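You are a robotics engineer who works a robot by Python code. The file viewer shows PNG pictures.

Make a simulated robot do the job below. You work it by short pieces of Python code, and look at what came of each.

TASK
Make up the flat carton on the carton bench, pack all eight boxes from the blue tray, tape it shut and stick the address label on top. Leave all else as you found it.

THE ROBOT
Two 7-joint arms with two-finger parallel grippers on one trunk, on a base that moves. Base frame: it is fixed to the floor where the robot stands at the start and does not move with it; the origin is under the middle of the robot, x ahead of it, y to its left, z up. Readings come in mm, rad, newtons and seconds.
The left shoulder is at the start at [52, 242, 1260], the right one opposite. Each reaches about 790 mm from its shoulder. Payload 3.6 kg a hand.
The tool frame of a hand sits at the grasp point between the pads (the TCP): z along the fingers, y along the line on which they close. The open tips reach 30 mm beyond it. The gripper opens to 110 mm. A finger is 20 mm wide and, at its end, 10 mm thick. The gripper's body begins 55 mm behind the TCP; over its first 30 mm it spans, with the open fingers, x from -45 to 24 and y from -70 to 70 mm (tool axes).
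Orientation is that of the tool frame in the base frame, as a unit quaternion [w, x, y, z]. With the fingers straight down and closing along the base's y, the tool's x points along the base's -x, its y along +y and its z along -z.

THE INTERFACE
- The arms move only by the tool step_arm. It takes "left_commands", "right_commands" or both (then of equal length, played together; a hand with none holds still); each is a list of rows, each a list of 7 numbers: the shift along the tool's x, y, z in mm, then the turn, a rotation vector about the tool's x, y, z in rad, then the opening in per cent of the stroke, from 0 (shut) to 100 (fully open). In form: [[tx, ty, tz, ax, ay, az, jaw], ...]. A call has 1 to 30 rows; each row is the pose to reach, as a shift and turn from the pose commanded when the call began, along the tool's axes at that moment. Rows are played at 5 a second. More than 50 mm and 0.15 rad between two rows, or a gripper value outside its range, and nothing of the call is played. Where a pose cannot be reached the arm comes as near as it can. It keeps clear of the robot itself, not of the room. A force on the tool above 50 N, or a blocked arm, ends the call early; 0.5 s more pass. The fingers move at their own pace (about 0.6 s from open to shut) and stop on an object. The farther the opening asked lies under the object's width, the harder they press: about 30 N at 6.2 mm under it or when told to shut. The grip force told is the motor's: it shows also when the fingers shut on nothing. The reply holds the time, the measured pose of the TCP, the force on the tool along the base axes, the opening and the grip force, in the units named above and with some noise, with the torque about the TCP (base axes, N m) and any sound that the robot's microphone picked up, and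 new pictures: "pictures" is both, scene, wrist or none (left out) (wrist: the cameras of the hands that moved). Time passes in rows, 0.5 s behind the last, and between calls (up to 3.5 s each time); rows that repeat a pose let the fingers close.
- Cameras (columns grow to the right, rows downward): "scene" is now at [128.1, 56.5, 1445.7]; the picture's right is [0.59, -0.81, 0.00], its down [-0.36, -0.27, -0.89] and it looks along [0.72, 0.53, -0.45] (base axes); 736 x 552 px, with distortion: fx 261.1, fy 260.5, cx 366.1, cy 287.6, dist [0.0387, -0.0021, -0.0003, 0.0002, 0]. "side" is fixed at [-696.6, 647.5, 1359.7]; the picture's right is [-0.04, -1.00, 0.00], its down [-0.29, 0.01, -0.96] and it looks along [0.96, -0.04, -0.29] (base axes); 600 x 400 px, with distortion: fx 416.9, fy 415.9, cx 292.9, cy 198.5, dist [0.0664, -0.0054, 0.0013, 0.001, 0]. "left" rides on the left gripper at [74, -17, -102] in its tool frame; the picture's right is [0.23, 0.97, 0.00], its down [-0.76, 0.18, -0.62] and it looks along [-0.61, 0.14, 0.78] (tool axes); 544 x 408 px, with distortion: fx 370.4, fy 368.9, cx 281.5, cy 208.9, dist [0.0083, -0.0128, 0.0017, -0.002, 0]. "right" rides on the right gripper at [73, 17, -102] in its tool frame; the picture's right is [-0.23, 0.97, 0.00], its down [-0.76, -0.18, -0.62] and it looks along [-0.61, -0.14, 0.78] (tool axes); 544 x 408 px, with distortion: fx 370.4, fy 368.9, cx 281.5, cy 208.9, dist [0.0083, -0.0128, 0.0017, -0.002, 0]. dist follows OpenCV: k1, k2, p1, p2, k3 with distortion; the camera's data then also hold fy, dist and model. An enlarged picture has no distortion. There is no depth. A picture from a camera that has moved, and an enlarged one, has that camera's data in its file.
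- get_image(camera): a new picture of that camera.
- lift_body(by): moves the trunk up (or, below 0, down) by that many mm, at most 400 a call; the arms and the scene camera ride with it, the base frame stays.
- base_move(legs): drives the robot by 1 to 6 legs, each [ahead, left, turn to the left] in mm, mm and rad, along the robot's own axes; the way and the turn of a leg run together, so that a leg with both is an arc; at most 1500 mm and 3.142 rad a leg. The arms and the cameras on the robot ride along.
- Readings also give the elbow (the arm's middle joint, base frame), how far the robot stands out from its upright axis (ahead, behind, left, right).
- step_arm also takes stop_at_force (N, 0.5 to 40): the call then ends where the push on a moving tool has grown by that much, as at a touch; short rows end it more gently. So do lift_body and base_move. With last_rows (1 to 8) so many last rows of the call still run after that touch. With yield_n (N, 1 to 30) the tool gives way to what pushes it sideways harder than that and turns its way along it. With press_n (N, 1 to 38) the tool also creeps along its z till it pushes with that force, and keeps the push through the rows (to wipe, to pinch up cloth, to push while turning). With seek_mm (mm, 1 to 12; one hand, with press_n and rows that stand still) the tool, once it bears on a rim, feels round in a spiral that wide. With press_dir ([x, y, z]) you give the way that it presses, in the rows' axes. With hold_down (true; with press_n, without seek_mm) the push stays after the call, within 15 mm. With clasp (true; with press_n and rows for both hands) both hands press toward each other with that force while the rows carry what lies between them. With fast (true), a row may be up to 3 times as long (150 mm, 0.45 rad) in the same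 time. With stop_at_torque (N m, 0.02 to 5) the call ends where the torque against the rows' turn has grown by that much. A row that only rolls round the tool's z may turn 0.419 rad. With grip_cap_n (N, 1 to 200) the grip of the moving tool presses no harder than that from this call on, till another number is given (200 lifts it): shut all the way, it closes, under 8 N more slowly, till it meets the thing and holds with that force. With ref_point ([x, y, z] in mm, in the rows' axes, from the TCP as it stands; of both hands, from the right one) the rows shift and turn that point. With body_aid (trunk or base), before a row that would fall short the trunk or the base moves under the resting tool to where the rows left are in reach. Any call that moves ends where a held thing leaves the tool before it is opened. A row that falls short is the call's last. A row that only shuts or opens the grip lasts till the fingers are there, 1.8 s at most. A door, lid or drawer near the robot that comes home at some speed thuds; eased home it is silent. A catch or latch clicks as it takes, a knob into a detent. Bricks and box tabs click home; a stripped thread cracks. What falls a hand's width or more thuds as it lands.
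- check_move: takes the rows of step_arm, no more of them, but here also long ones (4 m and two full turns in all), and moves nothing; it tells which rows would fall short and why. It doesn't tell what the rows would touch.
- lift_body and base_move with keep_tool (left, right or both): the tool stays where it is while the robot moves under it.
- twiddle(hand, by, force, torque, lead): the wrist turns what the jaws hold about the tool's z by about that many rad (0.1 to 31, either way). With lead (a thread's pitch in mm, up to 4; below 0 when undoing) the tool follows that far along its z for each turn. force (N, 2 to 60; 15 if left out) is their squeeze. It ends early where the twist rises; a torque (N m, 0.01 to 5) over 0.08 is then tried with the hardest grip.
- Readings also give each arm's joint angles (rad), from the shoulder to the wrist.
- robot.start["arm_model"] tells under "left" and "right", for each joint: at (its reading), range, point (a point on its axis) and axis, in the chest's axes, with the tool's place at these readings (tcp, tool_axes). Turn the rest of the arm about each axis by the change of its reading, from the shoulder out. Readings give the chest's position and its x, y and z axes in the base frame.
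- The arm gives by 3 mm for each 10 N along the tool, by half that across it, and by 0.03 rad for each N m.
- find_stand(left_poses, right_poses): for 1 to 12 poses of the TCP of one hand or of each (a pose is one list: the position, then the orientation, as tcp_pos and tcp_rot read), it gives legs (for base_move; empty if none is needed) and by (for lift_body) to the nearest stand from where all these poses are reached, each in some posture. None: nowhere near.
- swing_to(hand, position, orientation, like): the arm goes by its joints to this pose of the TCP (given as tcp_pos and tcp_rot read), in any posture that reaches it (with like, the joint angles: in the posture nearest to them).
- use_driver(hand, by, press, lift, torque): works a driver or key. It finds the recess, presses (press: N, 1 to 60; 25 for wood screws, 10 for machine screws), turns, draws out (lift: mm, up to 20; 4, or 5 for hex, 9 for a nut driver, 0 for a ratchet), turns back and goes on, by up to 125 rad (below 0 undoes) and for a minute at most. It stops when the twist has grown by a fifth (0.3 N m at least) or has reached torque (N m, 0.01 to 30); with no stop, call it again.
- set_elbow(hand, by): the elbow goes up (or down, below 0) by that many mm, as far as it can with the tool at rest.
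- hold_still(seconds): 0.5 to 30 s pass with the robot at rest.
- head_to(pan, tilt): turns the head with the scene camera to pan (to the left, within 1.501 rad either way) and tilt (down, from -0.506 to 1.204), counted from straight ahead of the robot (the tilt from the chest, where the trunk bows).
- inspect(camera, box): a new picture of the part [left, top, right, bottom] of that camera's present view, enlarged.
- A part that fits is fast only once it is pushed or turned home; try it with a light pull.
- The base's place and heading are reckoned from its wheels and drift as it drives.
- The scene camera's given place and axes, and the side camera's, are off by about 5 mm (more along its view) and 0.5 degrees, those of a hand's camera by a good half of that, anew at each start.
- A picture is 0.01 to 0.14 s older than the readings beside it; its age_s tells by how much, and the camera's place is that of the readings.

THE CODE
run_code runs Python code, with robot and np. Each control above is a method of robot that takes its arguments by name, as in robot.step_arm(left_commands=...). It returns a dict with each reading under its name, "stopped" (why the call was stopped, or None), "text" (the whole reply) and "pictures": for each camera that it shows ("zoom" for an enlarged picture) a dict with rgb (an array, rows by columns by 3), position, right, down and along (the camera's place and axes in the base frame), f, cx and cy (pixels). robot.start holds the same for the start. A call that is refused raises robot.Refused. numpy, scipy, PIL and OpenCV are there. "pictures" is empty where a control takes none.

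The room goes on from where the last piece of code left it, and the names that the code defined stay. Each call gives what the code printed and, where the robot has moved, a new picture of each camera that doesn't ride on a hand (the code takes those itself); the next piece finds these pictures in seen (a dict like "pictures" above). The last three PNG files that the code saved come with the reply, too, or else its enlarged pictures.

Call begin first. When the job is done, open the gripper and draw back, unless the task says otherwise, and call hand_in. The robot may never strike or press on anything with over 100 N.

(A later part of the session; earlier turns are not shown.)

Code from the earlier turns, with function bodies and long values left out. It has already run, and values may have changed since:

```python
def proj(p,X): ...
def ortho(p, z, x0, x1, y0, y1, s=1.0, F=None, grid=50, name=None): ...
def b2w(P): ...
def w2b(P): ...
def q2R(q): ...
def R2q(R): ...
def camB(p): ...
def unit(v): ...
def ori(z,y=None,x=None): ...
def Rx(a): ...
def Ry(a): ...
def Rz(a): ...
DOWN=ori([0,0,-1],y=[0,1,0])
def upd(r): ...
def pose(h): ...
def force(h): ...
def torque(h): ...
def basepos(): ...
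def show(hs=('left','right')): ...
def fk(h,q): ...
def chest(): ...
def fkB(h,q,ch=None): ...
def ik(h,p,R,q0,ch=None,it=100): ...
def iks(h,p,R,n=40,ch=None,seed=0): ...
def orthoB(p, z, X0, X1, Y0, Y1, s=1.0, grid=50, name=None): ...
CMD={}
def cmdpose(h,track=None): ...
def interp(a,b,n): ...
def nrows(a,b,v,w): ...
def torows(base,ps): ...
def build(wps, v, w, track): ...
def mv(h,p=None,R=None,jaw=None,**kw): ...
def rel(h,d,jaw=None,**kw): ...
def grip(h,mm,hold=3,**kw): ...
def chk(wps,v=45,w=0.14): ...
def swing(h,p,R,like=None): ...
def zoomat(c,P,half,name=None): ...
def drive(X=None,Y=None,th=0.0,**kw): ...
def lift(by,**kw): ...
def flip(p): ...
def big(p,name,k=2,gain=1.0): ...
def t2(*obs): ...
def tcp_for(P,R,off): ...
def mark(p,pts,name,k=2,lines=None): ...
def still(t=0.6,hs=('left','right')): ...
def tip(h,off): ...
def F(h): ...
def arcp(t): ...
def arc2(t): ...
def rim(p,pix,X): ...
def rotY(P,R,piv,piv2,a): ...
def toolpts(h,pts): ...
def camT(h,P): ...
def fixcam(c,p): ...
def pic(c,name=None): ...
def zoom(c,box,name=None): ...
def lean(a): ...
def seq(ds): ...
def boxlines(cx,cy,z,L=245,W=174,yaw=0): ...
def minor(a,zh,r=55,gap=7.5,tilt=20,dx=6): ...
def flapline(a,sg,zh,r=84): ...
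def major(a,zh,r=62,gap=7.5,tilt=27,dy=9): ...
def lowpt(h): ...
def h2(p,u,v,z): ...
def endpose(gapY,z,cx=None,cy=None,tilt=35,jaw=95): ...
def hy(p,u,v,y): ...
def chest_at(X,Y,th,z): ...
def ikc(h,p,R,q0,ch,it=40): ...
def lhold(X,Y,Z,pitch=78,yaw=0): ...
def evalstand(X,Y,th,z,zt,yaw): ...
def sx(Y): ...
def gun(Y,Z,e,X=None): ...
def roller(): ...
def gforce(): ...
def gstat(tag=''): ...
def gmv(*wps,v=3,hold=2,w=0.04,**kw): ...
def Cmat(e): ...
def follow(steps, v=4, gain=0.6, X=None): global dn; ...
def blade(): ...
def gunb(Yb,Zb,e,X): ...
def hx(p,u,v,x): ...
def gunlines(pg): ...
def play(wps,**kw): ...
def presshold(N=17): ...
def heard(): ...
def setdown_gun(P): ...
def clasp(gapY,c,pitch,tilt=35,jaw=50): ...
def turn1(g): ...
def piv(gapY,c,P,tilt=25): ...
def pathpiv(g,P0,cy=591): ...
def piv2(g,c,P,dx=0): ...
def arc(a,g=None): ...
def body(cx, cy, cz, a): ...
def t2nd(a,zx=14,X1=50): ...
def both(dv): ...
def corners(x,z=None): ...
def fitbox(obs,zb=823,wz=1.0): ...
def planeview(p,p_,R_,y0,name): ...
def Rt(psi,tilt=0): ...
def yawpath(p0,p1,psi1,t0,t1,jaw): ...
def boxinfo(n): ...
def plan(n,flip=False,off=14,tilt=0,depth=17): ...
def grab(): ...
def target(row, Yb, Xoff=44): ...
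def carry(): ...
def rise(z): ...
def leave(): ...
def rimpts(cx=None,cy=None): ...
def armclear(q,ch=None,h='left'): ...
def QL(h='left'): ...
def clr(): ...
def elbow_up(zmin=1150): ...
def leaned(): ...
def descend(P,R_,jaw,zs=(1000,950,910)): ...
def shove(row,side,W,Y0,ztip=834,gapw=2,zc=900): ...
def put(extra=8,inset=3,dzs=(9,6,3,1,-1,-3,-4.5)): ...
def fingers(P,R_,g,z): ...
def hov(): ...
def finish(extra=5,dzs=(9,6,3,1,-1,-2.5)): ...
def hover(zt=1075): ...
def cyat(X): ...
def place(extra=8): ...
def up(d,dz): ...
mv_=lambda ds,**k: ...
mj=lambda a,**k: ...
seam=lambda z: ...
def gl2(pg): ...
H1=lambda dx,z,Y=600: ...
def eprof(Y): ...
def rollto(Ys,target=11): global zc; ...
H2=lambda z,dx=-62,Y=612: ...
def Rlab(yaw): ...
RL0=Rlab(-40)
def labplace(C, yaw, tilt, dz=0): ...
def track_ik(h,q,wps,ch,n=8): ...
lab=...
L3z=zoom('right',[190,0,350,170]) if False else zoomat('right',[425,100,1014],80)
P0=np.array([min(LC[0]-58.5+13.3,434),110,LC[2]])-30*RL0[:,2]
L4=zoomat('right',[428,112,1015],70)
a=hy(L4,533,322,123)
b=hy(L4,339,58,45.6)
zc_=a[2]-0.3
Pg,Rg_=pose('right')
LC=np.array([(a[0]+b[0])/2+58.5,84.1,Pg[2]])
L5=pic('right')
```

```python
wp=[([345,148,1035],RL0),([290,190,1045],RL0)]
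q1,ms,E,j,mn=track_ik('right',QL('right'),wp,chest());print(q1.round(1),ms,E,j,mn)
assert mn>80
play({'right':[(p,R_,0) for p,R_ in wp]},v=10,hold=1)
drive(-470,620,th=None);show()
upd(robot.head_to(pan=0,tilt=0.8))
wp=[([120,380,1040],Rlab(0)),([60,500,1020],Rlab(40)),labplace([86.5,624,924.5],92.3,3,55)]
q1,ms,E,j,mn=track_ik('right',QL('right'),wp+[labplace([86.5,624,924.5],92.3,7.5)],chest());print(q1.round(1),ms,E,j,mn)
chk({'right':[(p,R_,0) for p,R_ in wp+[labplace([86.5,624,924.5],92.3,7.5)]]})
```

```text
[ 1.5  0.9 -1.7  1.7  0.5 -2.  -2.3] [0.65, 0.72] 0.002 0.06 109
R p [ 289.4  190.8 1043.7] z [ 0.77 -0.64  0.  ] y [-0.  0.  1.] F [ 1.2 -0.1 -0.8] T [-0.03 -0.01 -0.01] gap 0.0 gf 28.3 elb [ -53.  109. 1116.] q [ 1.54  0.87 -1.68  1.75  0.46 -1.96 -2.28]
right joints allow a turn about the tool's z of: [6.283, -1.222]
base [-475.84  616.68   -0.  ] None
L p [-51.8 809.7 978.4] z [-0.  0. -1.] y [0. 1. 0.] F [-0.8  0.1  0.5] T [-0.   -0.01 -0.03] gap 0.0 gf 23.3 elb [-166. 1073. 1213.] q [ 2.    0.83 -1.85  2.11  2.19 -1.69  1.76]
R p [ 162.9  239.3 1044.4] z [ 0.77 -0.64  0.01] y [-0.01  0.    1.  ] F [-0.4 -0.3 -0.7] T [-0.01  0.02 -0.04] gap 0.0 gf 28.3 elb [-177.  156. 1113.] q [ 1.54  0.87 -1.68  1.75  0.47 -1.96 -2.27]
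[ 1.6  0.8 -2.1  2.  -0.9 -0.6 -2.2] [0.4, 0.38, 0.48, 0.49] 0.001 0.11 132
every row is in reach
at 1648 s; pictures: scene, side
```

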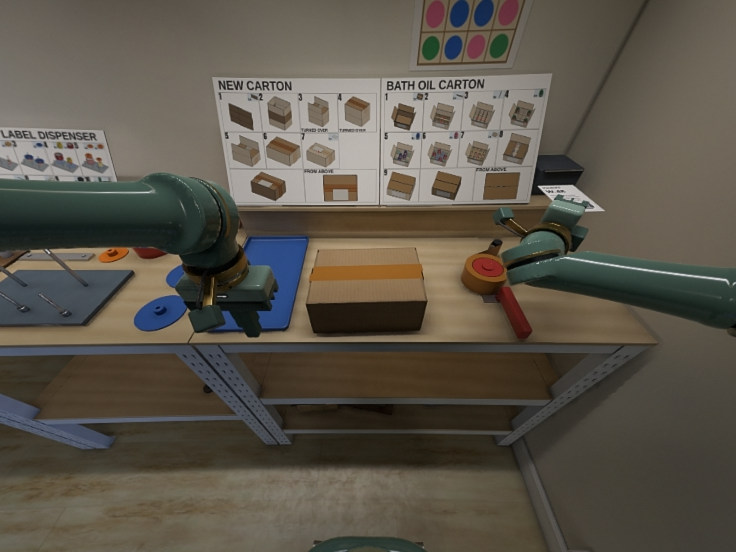

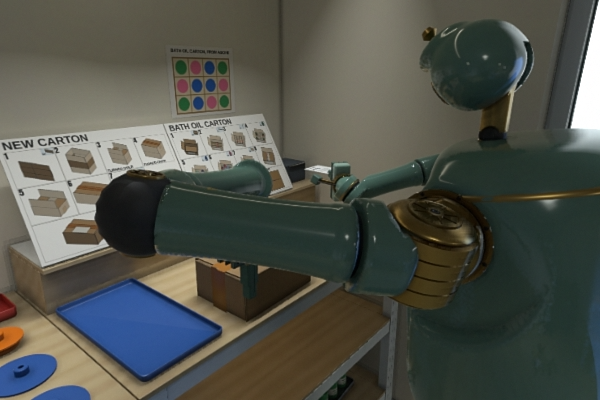

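```python
lift(60)
mv('left',[70,660,1100],Rz(-8)@Ry(8)@DOWN,100,v=20,hold=3)
LT=pic('left');big(LT,'a.png')
wp=[([120,380,1060],Rlab(0)),([60,490,1020],Rlab(40)),labplace([86.5,624,924.5],92.3,3,45)]
chk({'right':[(p,R_,0) for p,R_ in wp+[labplace([86.5,624,924.5],92.3,7.5)]]})
mv('left',[75,735,1075],Rz(-55)@Ry(5)@DOWN,100,v=15,hold=1,quiet=True)
play({'right':[(p,R_,0) for p,R_ in wp]},v=14,w=0.08,hold=1,quiet=True)
mv('right',*wp[-1],0,v=5,hold=3)
LU=pic('left');big(LU,'b.png')
```

```text
chest [-431.95  620.79 1223.4 ] None
L p [  68.8  659.3 1101.2] z [-0.13  0.02 -0.99] y [0.14 0.99 0.  ] F [ 0.7  0.5 -0.1] T [0.   0.03 0.01] gap 110.0 gf 0.2 elb [-105.  864. 1293.] q [ 1.94  0.1  -1.81  1.03  2.64 -1.98  1.4 ]
left joints allow a turn about the tool's z of: [5.061, -1.745]
every row is in reach
R p [ 43.4 555.8 975.6] z [ 0.61  0.79 -0.05] y [0.   0.06 1.  ] F [ 0.4 -0.2  0.6] T [ 0.01 -0.02  0.03] gap 0.0 gf 27.6 elb [-212.  175. 1096.] q [ 1.16  0.78 -1.68  1.8  -1.36 -0.43 -2.06]
right joints allow a turn about the tool's z of: [6.283, -1.396]
at 1662 s; pictures: scene, side, a.png, b.png
```

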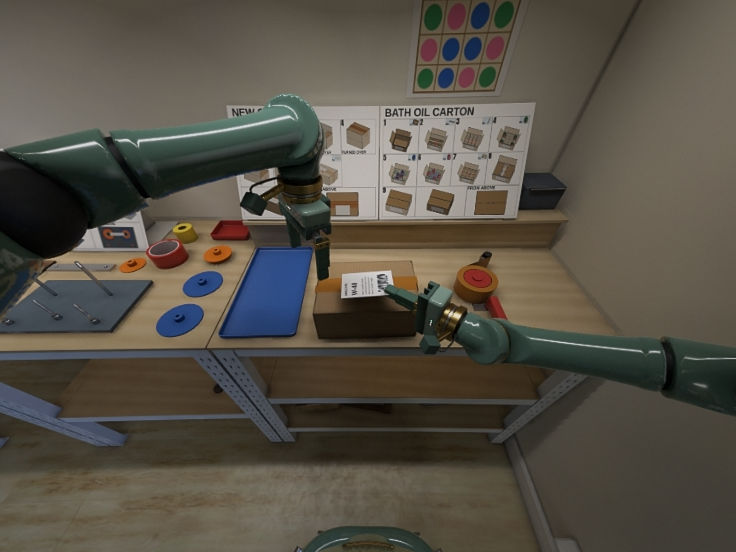

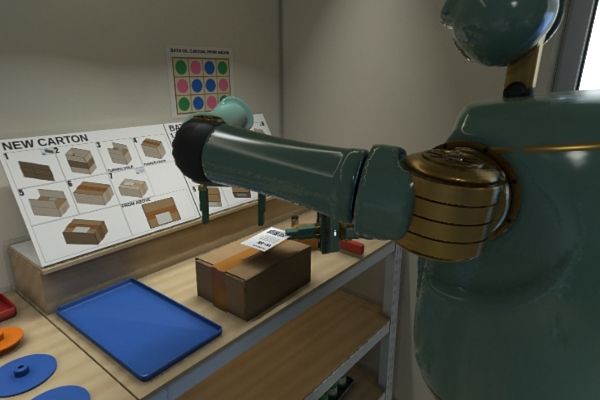

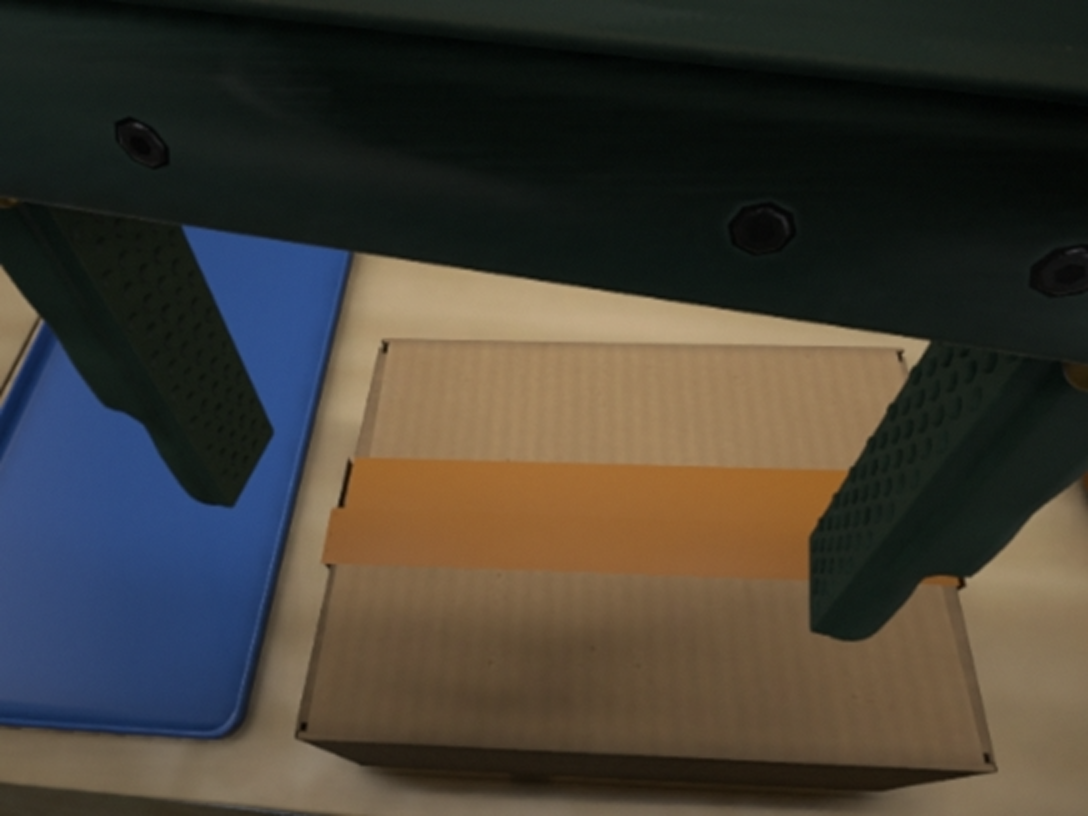

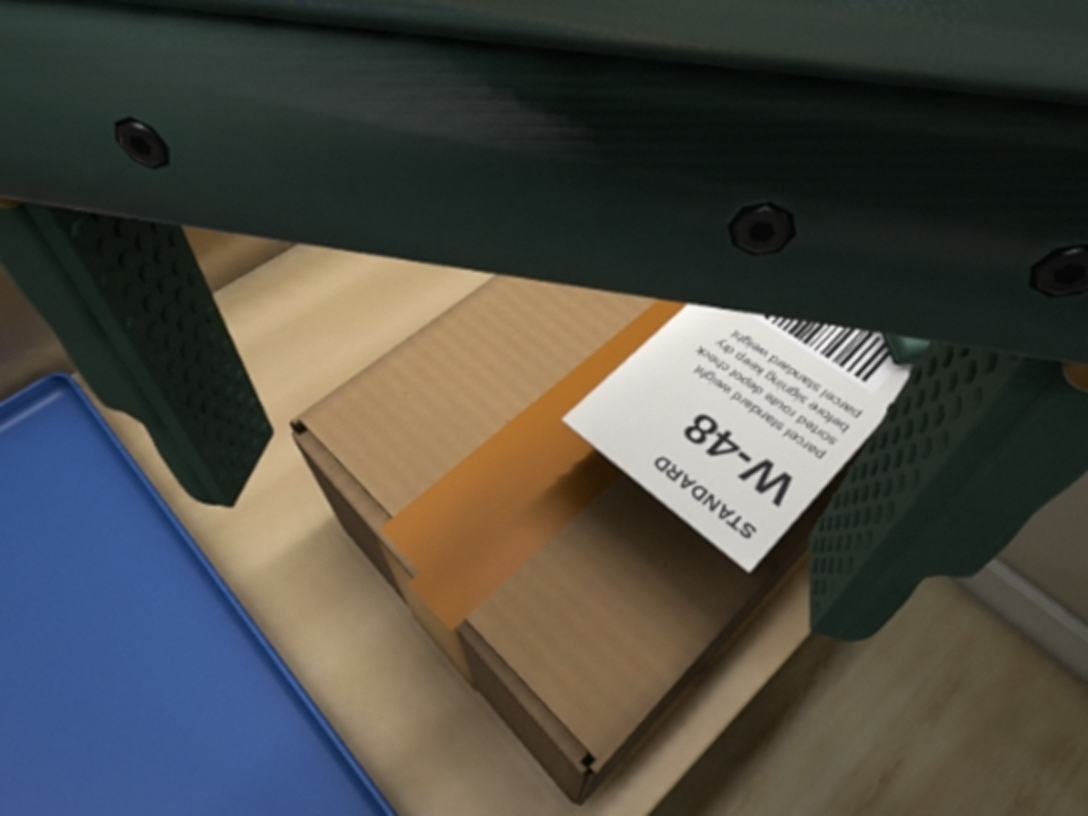

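```python
cs=[h2(LT,*uv,924).round(1) for uv in[(298,738),(995,771),(384,340),(902,349)]];print(cs)
print('tape',[h2(LT,*uv,924.3).round(1) for uv in[(355,458),(845,470),(335,564),(805,579)]])
print('LU',h2(LU,592,772,924),h2(LU,299,420,924))
mv('left',[110,690,1075],Rz(-20)@Ry(8)@DOWN,100,v=15,hold=3,quiet=True)
LV=pic('left');big(LV,'a.png')
def labcorners():
    p,R_=pose('right');return np.array([p+R_@Rg_.T@(LC+[a*58.5,b*38.7,0]-Pg) for a,b in((1,1),(1,-1),(-1,-1),(-1,1))])
print(labcorners().round(1))
```

```text
[array([ 37.5, 742.5, 924. ]), array([ 46.6, 503.2, 924. ]), array([211.2, 743.1, 924. ]), array([220.8, 504. , 924. ])]
tape [array([148.4, 744.3, 924.3]), array([157. , 537.8, 924.3]), array([101.3, 742.8, 924.3]), array([109. , 559.2, 924.3])]
LU [ 38.21 743.63 924.  ] [210.15 740.96 924.  ]
[[ 43.6 682.  970. ]
 [120.9 685.5 970.1]
 [126.2 568.7 975.7]
 [ 48.8 565.3 975.6]]
at 1664 s; pictures: scene, side, a.png
```

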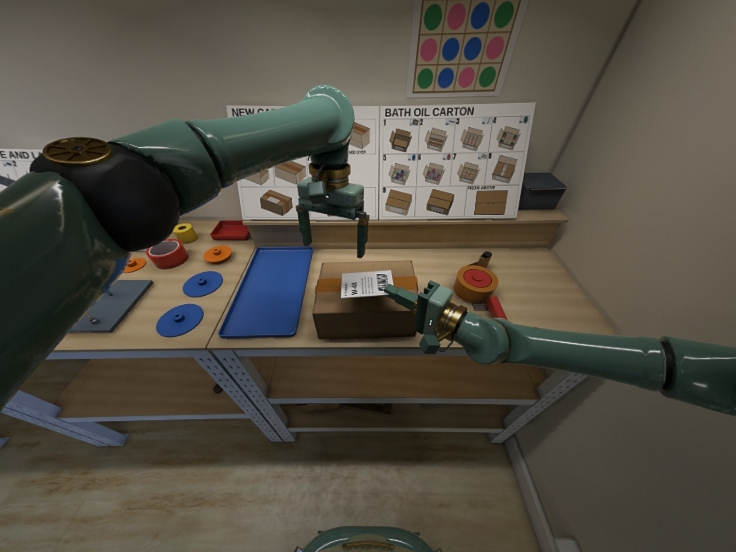

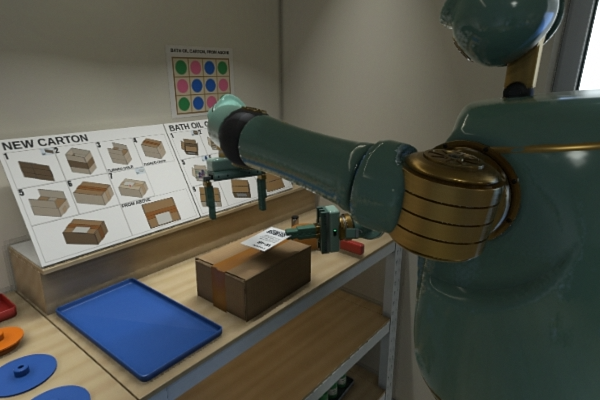

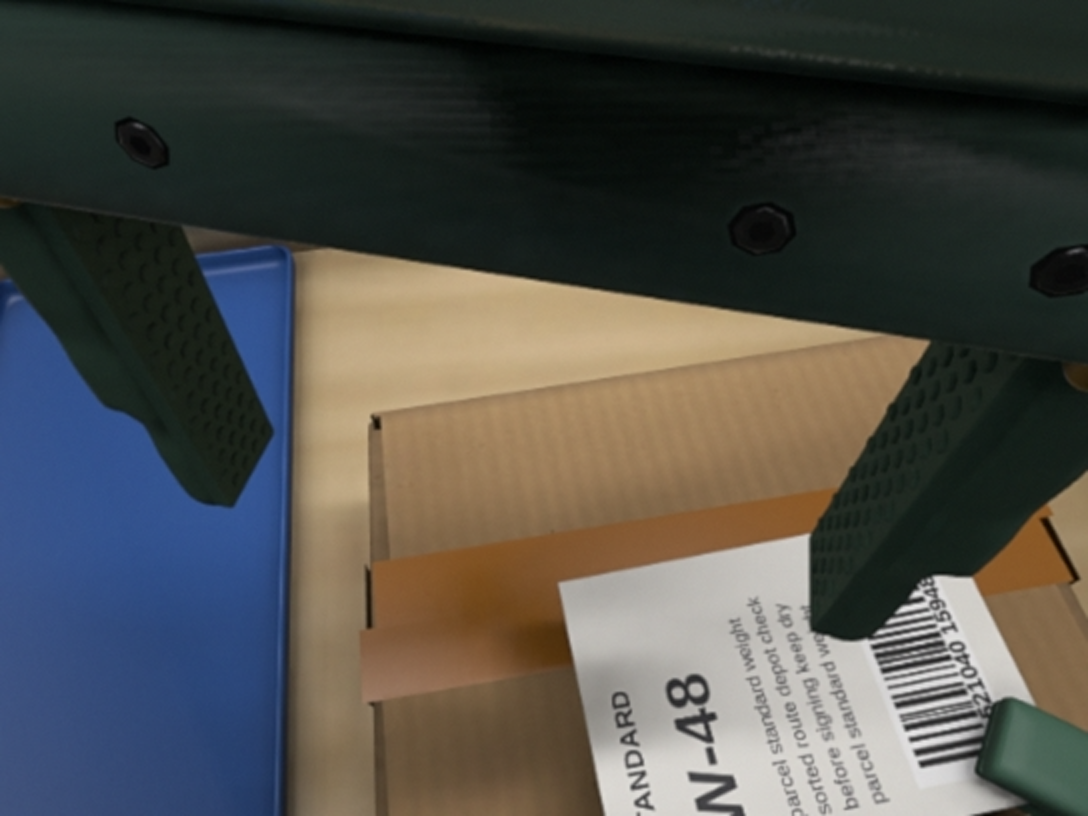

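```python
a=t2((LU,563,420),(LV,559,582));print(a)
zz_=a[0][2]
print(h2(LU,563,420,zz_),h2(LU,749,573,zz_),h2(LV,559,582,zz_),h2(LV,605,812,zz_),h2(LV,806,535,zz_+4))
S=zoomat('scene',[85,620,960],50);mark(S,None,'a.png',k=1,lines=[list(labcorners())+[labcorners()[0]],[cs[0],cs[1],cs[3],cs[2],cs[0]]])
Rz_=pic('right');mark(Rz_,None,'b.png',lines=[list(labcorners())+[labcorners()[0]],[cs[0],cs[1],cs[3],cs[2],cs[0]]])
```

```text
(array([119.53, 680.81, 967.18]), [0.7, 0.7])
[118.85 680.69 967.18] [ 43.16 677.07 967.18] [120.18 681.   967.18] [ 59.58 678.22 967.18] [123.61 606.35 971.18]
at 1664 s; pictures: a.png, b.png
```

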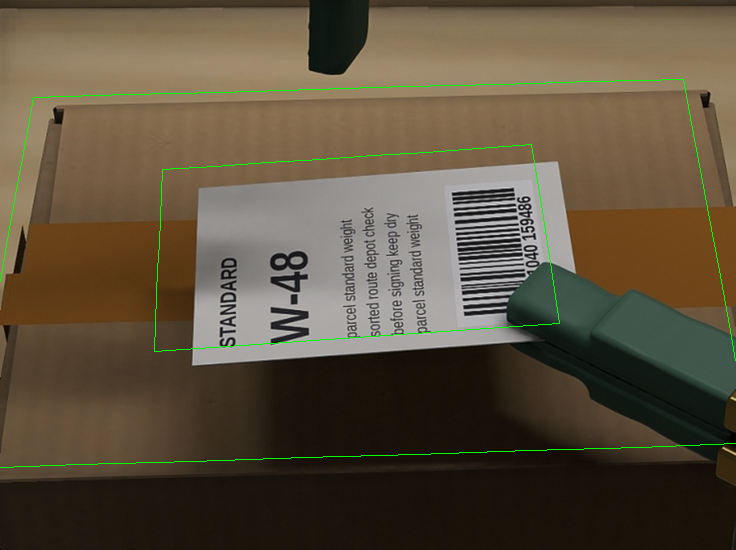

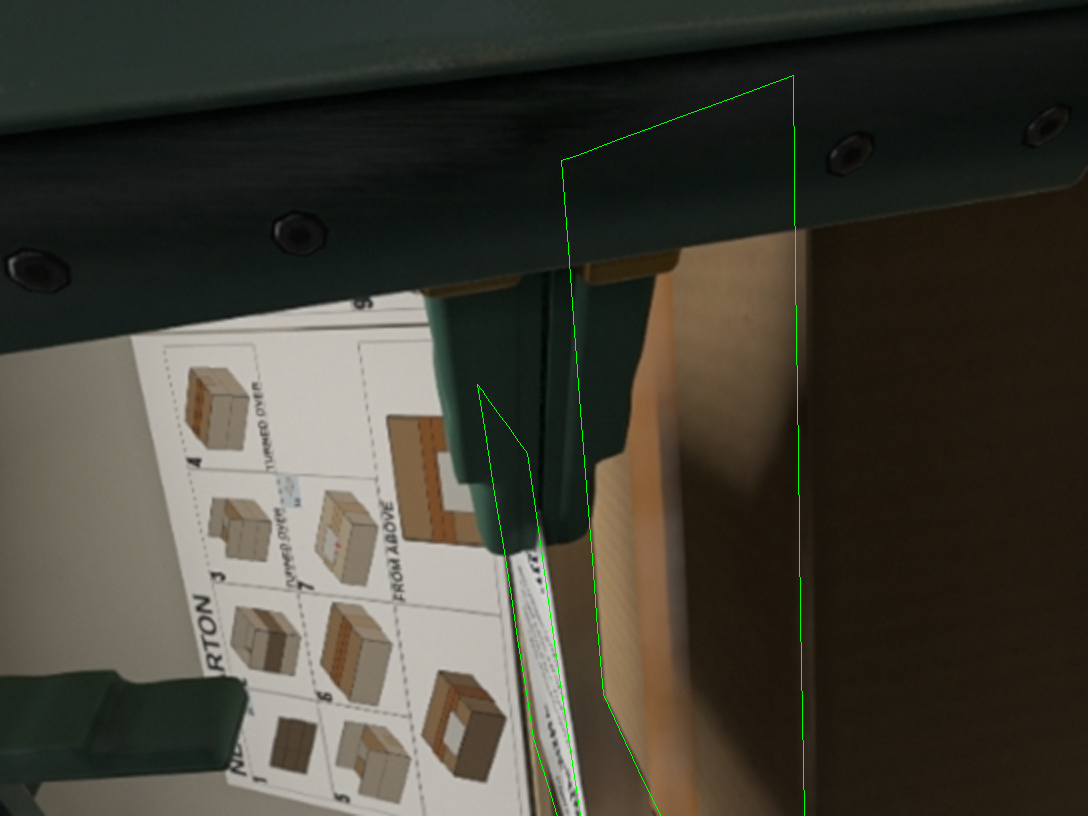

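```python
CL=[88.4,625,924.5]
RLp=Rz(-88)@DOWN
mv('left',[83.3,700,1030],RLp,0,v=12,w=0.12,hold=3,quiet=True)
mv('right',*labplace(CL,91.9,7.5,14),0,v=6,hold=3,quiet=True)
mv('right',*labplace(CL,91.9,7.5,8),0,v=3,hold=3)
print(labcorners().round(1))
mv('left',[83.3,686,985],RLp,0,v=8,hold=3,quiet=True)
LW=pic('left');big(LW,'a.png')
Rz_=zoomat('right',[70,610,930],130);big(Rz_,'b.png',gain=1.4)
S=zoomat('scene',[85,620,930],50,'c.png')
```

```text
R p [ 47.6 557.1 947.9] z [ 0.62  0.78 -0.11] y [0.   0.14 0.99] F [-0.  -0.6  0.1] T [ 0.01  0.01 -0.02] gap 0.0 gf 28.4 elb [-209.  183. 1092.] q [ 1.15  0.76 -1.7   1.77 -1.26 -0.42 -2.21]
right joints allow a turn about the tool's z of: [6.283, -1.222]
[[ 49.  682.4 931.3]
 [126.4 684.8 931.2]
 [130.  568.9 946.6]
 [ 52.6 566.5 946.7]]
at 1671 s; pictures: scene, side, a.png, b.png, c.png
```

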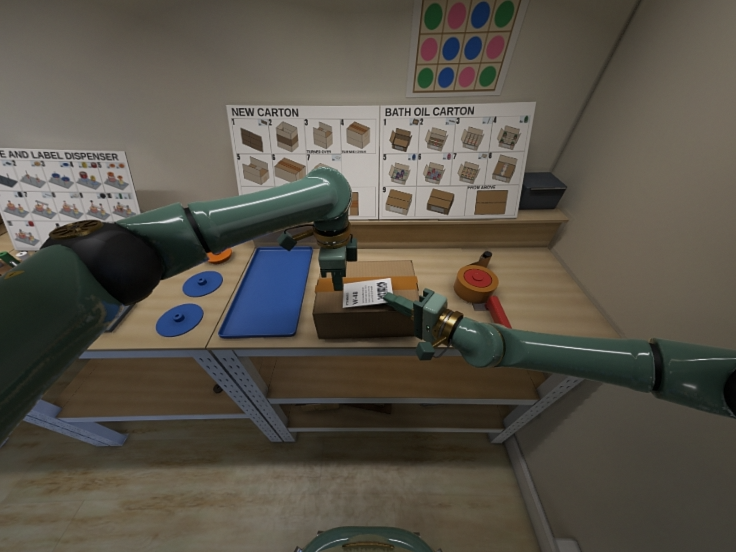

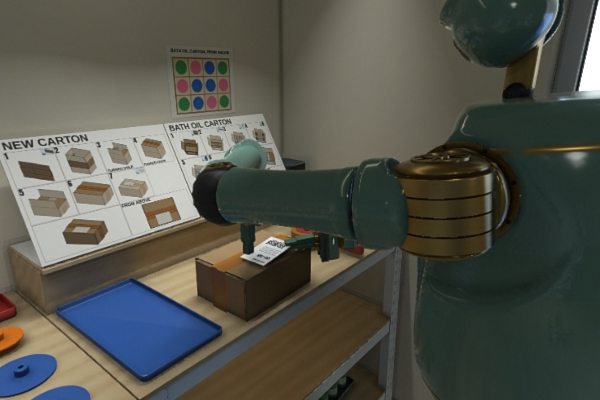

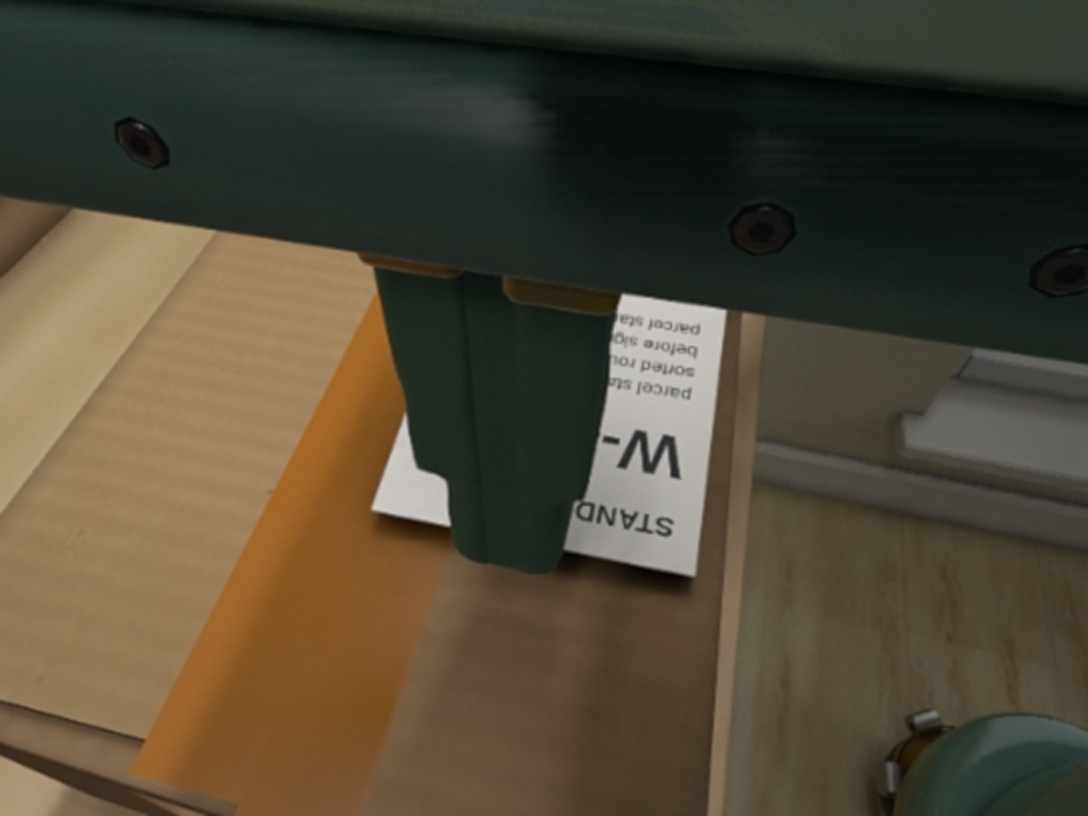

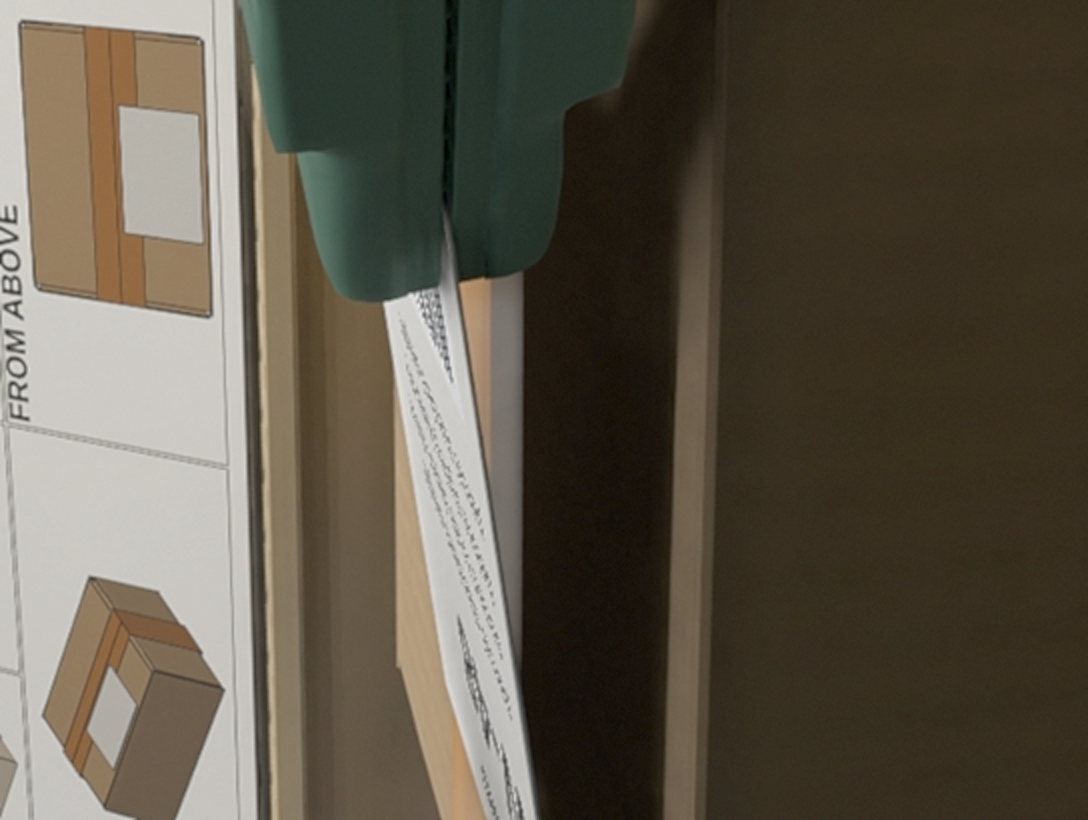

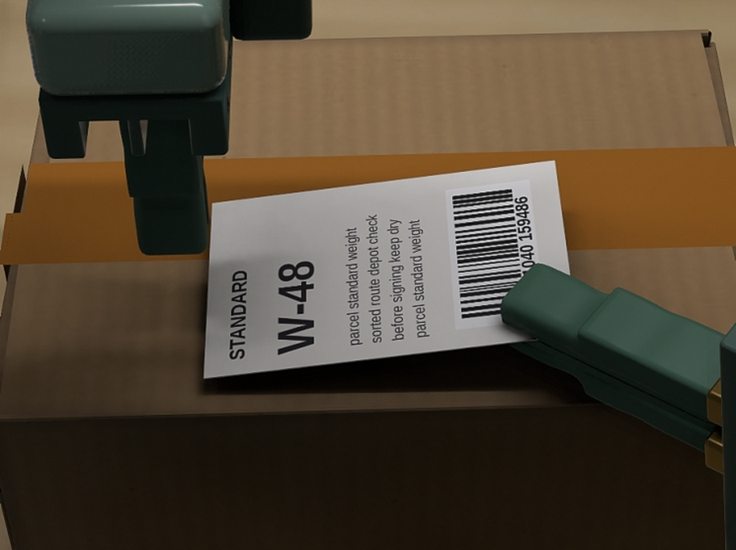

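```python
print('label',h2(LW,372,511,928.5),h2(LW,695,576,928.5),h2(LW,724,310,938))
print('edge',h2(LW,741,320,924),h2(LW,708,810,924),h2(LW,722,600,924))
print('tape',h2(LW,447,560,924.3),h2(LW,368,812,924.3),h2(LW,378,297,924.3),h2(LW,135,772,924.3))
```

```text
label [122.48 679.13 928.5 ] [ 45.83 675.69 928.5 ] [ 48.97 598.92 938.  ]
edge [ 42.19 586.97 924.  ] [ 37.04 721.06 924.  ] [ 38.7  677.67 924.  ]
tape [101.98 684.72 924.3 ] [ 99.66 738.53 924.3 ] [151.18 606.27 924.3 ] [146.76 744.2  924.3 ]
at 1671 s; pictures: none, as the robot has not moved
```

```python
for d in([-1.2,0,-1.5],[0,0,-1.5],[0,0,-1.2]):
    rel('right',d,v=1.5,track=True,hold=3,quiet=True);print(labcorners()[:2].round(1).tolist(),F('right').round(1),torque('right'),heard())
S=zoomat('scene',[85,620,930],50,'a.png')
mv('left',[82.5,677,963],RLp,0,v=4,hold=3,quiet=True);print(pose('left')[0])
r=upd(robot.step_arm(left_commands=[[0,0,0,0,0,0,0]]*12,press_n=2.0,hold_down=True));CMD.pop('left',None);show();print(heard())
LW=pic('left');big(LW,'b.png')
S=zoomat('scene',[85,620,930],50,'c.png')
```

```text
[[46.7, 681.8, 929.1], [124.1, 684.2, 929.0]] [ 0.1 -0.2 -0.2] [ 0.02  0.01 -0.01] []
[[45.8, 681.5, 928.6], [123.2, 683.9, 928.5]] [ 0.5  0.1 -0.1] [-0.03 -0.01  0.01] []
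[[47.0, 681.2, 927.5], [124.3, 683.6, 927.4]] [0.1 0.4 0.6] [-0.03  0.04  0.02] []
[ 80.86 677.41 962.5 ]
L p [ 80.9 676.6 956.6] z [ 0.   -0.01 -1.  ] y [1.   0.04 0.  ] F [ 0.5 -0.1  2. ] T [-0.03  0.    0.03] gap 0.0 gf 23.6 elb [-106.  900. 1166.] q [ 1.51  0.22 -1.52  1.18  1.98 -1.83  0.01]
R p [ 45.5 555.9 943.7] z [ 0.62  0.78 -0.12] y [0.   0.15 0.99] F [-0.1 -0.2 -1.2] T [-0.13  0.08  0.04] gap 0.0 gf 28.0 elb [-207.  182. 1091.] q [ 1.14  0.76 -1.7   1.76 -1.27 -0.42 -2.2 ]
left joints allow a turn about the tool's z of: [3.142, -3.491]
[]
at 1679 s; pictures: scene, side, a.png, b.png, c.png
```

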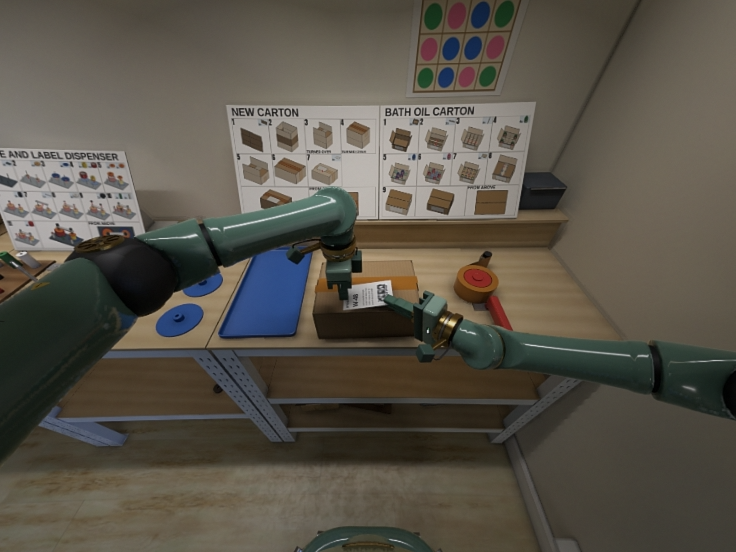

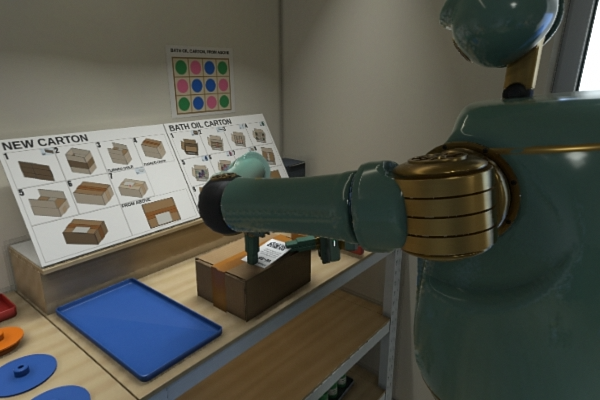

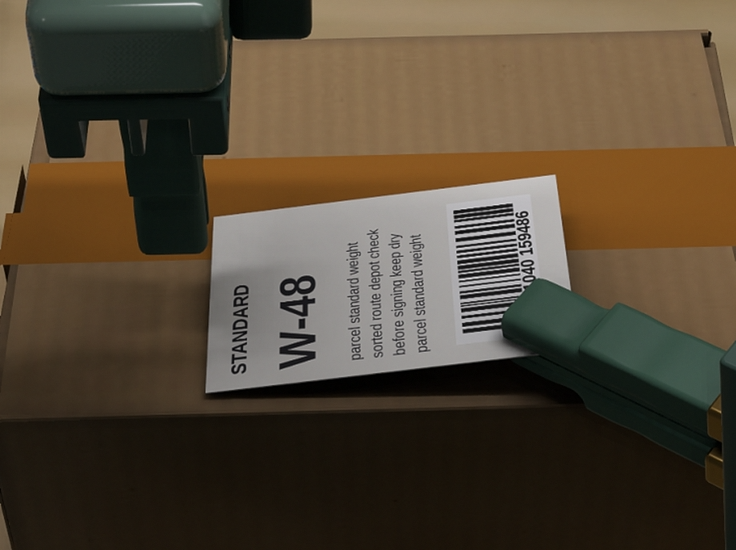

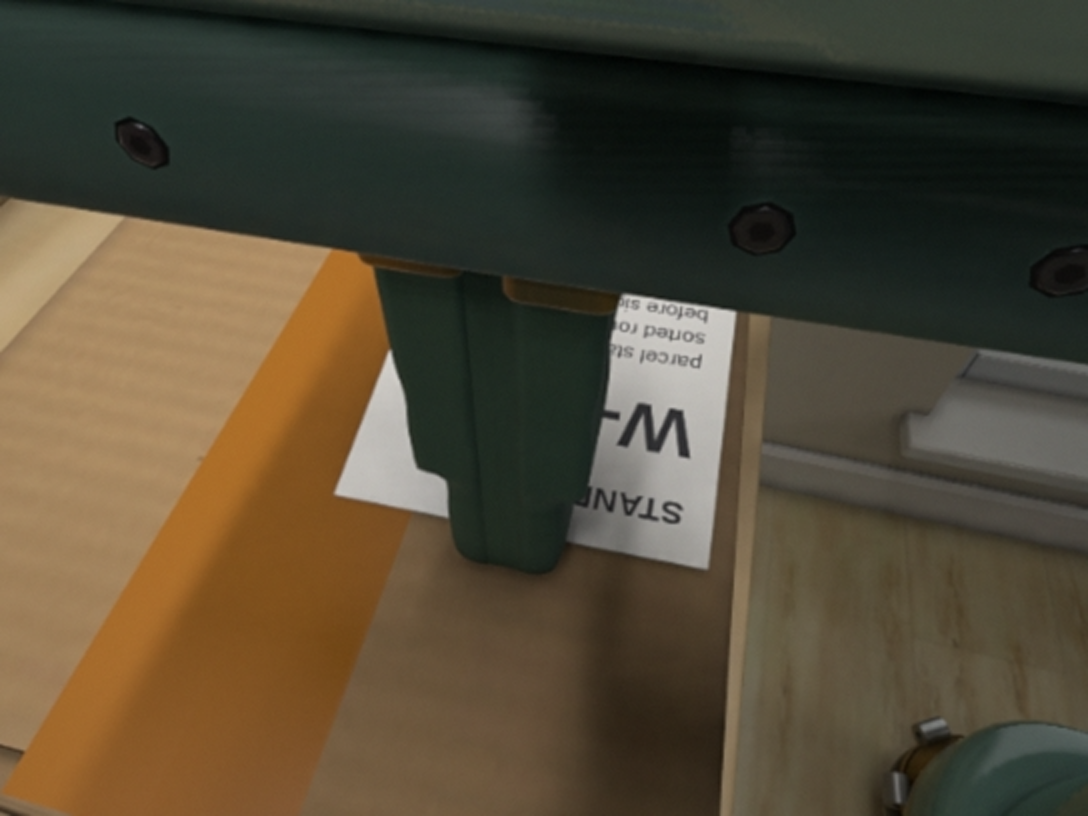

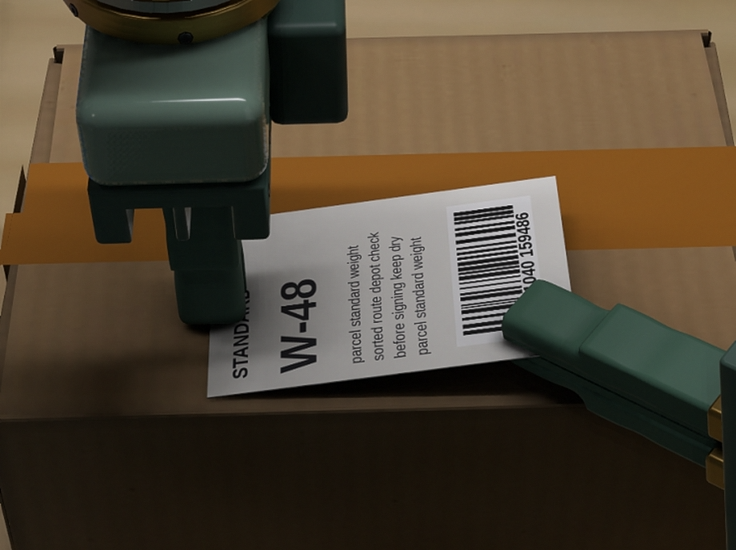

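```python
rel('right',[0,0,0.8],jaw=4,v=2,track=True,hold=5);print(F('left'),heard())
S=zoomat('scene',[85,620,930],50,'a.png')
rel('right',[1.2,-30,0.5],v=4,track=True,hold=3);print(F('left'),pose('left')[0],heard())
S=zoomat('scene',[85,620,930],50,'b.png')
LW=pic('left');big(LW,'c.png')
```

```text
R p [ 45.2 555.9 943.9] z [ 0.62  0.78 -0.1 ] y [-0.01  0.14  0.99] F [ 0.1 -1.  -0.3] T [-0.03 -0.03  0.  ] gap 4.1 gf 0.0 elb [-207.  186. 1088.] q [ 1.14  0.76 -1.7   1.76 -1.3  -0.42 -2.18]
right joints allow a turn about the tool's z of: [6.283, -1.222]
[-1.05  0.39  0.8 ] []
R p [ 46.4 526.6 944. ] z [ 0.62  0.78 -0.1 ] y [-0.01  0.14  0.99] F [ 0.1 -0.  -0.2] T [ 0.02 -0.02  0.01] gap 4.1 gf 0.2 elb [-220.  167. 1099.] q [ 1.15  0.83 -1.71  1.76 -1.48 -0.42 -1.98]
right joints allow a turn about the tool's z of: [4.887, -1.047]
[-1.18  0.54  0.7 ] [ 80.97 676.56 955.5 ] []
at 1683 s; pictures: scene, side, a.png, b.png, c.png
```

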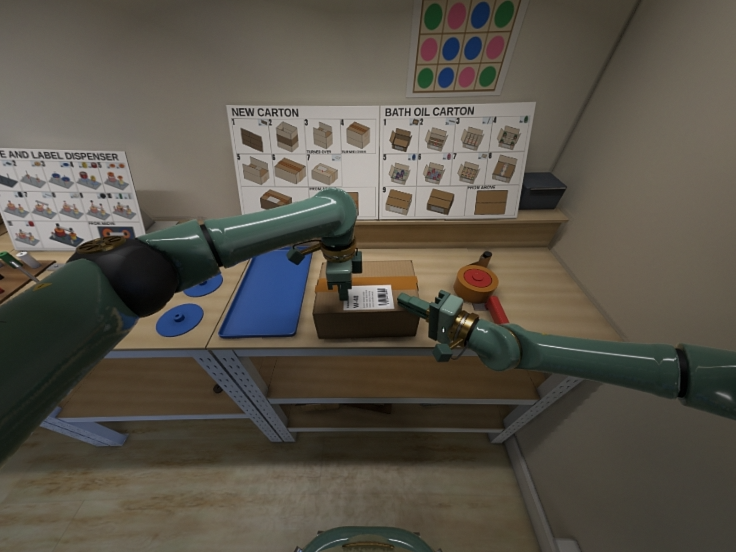

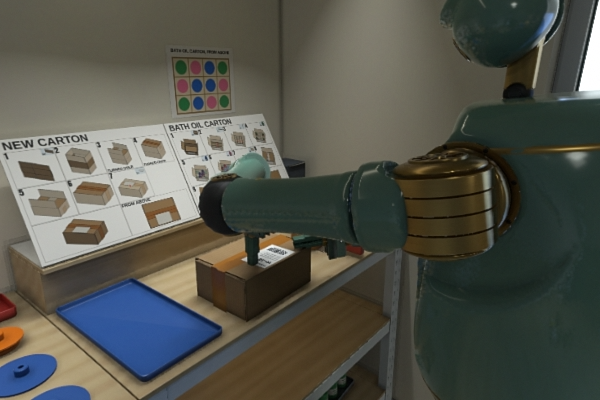

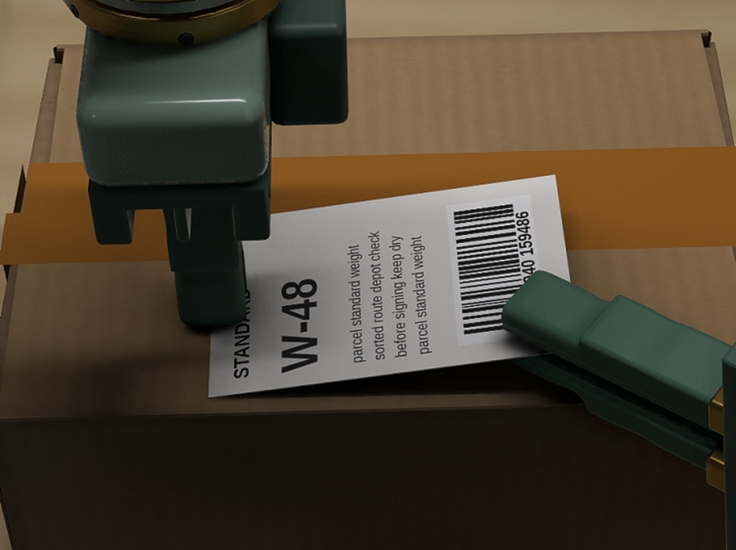

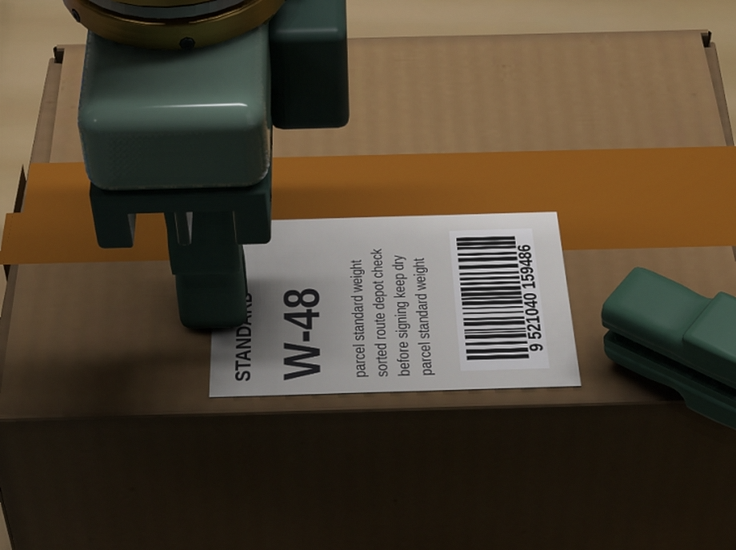

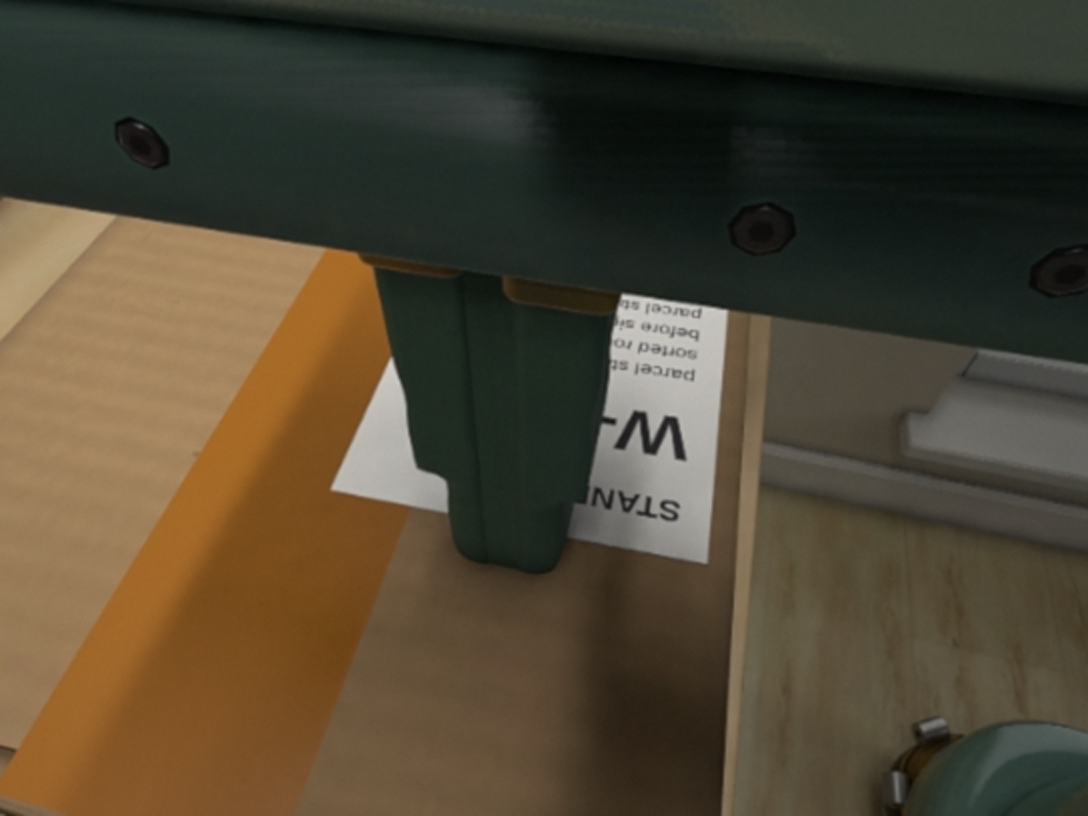

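```python
p,R_=pose('right');play({'right':[(p+[0,-10,25],R_,4),(p+[-10,-90,70],R_,4)]},v=12,quiet=True)
Q=Rz(92.2);Cl=np.array([84.5,619.5,0])
def pressat(a,b,N=12):
    P=Cl+Q@[a,b,0]
    mv('left',[P[0],P[1],962],RLp,0,v=10,hold=1,quiet=True,track=False)
    mv('left',[P[0],P[1],958],RLp,0,v=4,hold=1,quiet=True,track=False)
    r=upd(robot.step_arm(left_commands=[[0,0,0,0,0,0,0]]*10,press_n=N));CMD.pop('left',None)
    p=pose('left')[0];print((a,b),p.round(1),F('left').round(1),heard())
    mv('left',[p[0],p[1],964],RLp,0,v=4,hold=1,quiet=True,track=False)
r=upd(robot.step_arm(left_commands=[[0,0,0,0,0,0,0]]*8,press_n=10));CMD.pop('left',None);print(F('left'),heard())
p=pose('left')[0];mv('left',[p[0],p[1],964],RLp,0,v=4,hold=1,quiet=True,track=False)
for a,b in((0,0),(44,0),(44,25),(44,-25),(0,-25),(-44,-25),(-44,0),(-44,25),(0,25),(22,0),(-22,0)): pressat(a,b)
S=zoomat('scene',[85,620,930],60,'b.png')
```

```text
[-1.91  1.91  9.6 ] []
(0, 0) [ 84.6 619.4 954.9] [ 1.9  1.1 11.7] []
(44, 0) [ 81.8 664.1 955.2] [ 0.5  1.8 12.3] []
(44, 25) [ 56.8 661.6 955.4] [-1.5  2.7 12.6] []
(44, -25) [108.1 663.  953.1] [-2.2  3.  11. ] []
(0, -25) [110.6 621.9 954.6] [ 0.1  1.6 10.9] []
(-44, -25) [111.5 576.6 954.9] [ 2.   1.1 11.8] []
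(-44, 0) [ 84.5 575.2 954. ] [ 0.5  1.  11.7] []
(-44, 25) [ 61.7 574.  954.6] [ 0.9  0.8 11.9] []
(0, 25) [ 61.  620.4 955.1] [ 0.9 -0.2 11.9] []
(22, 0) [ 82.2 641.4 954.1] [ 0.5  1.7 11.3] []
(-22, 0) [ 82.8 596.5 955.4] [ 0.6 -0.3 11.9] []
at 1745 s; pictures: scene, side, b.png
```

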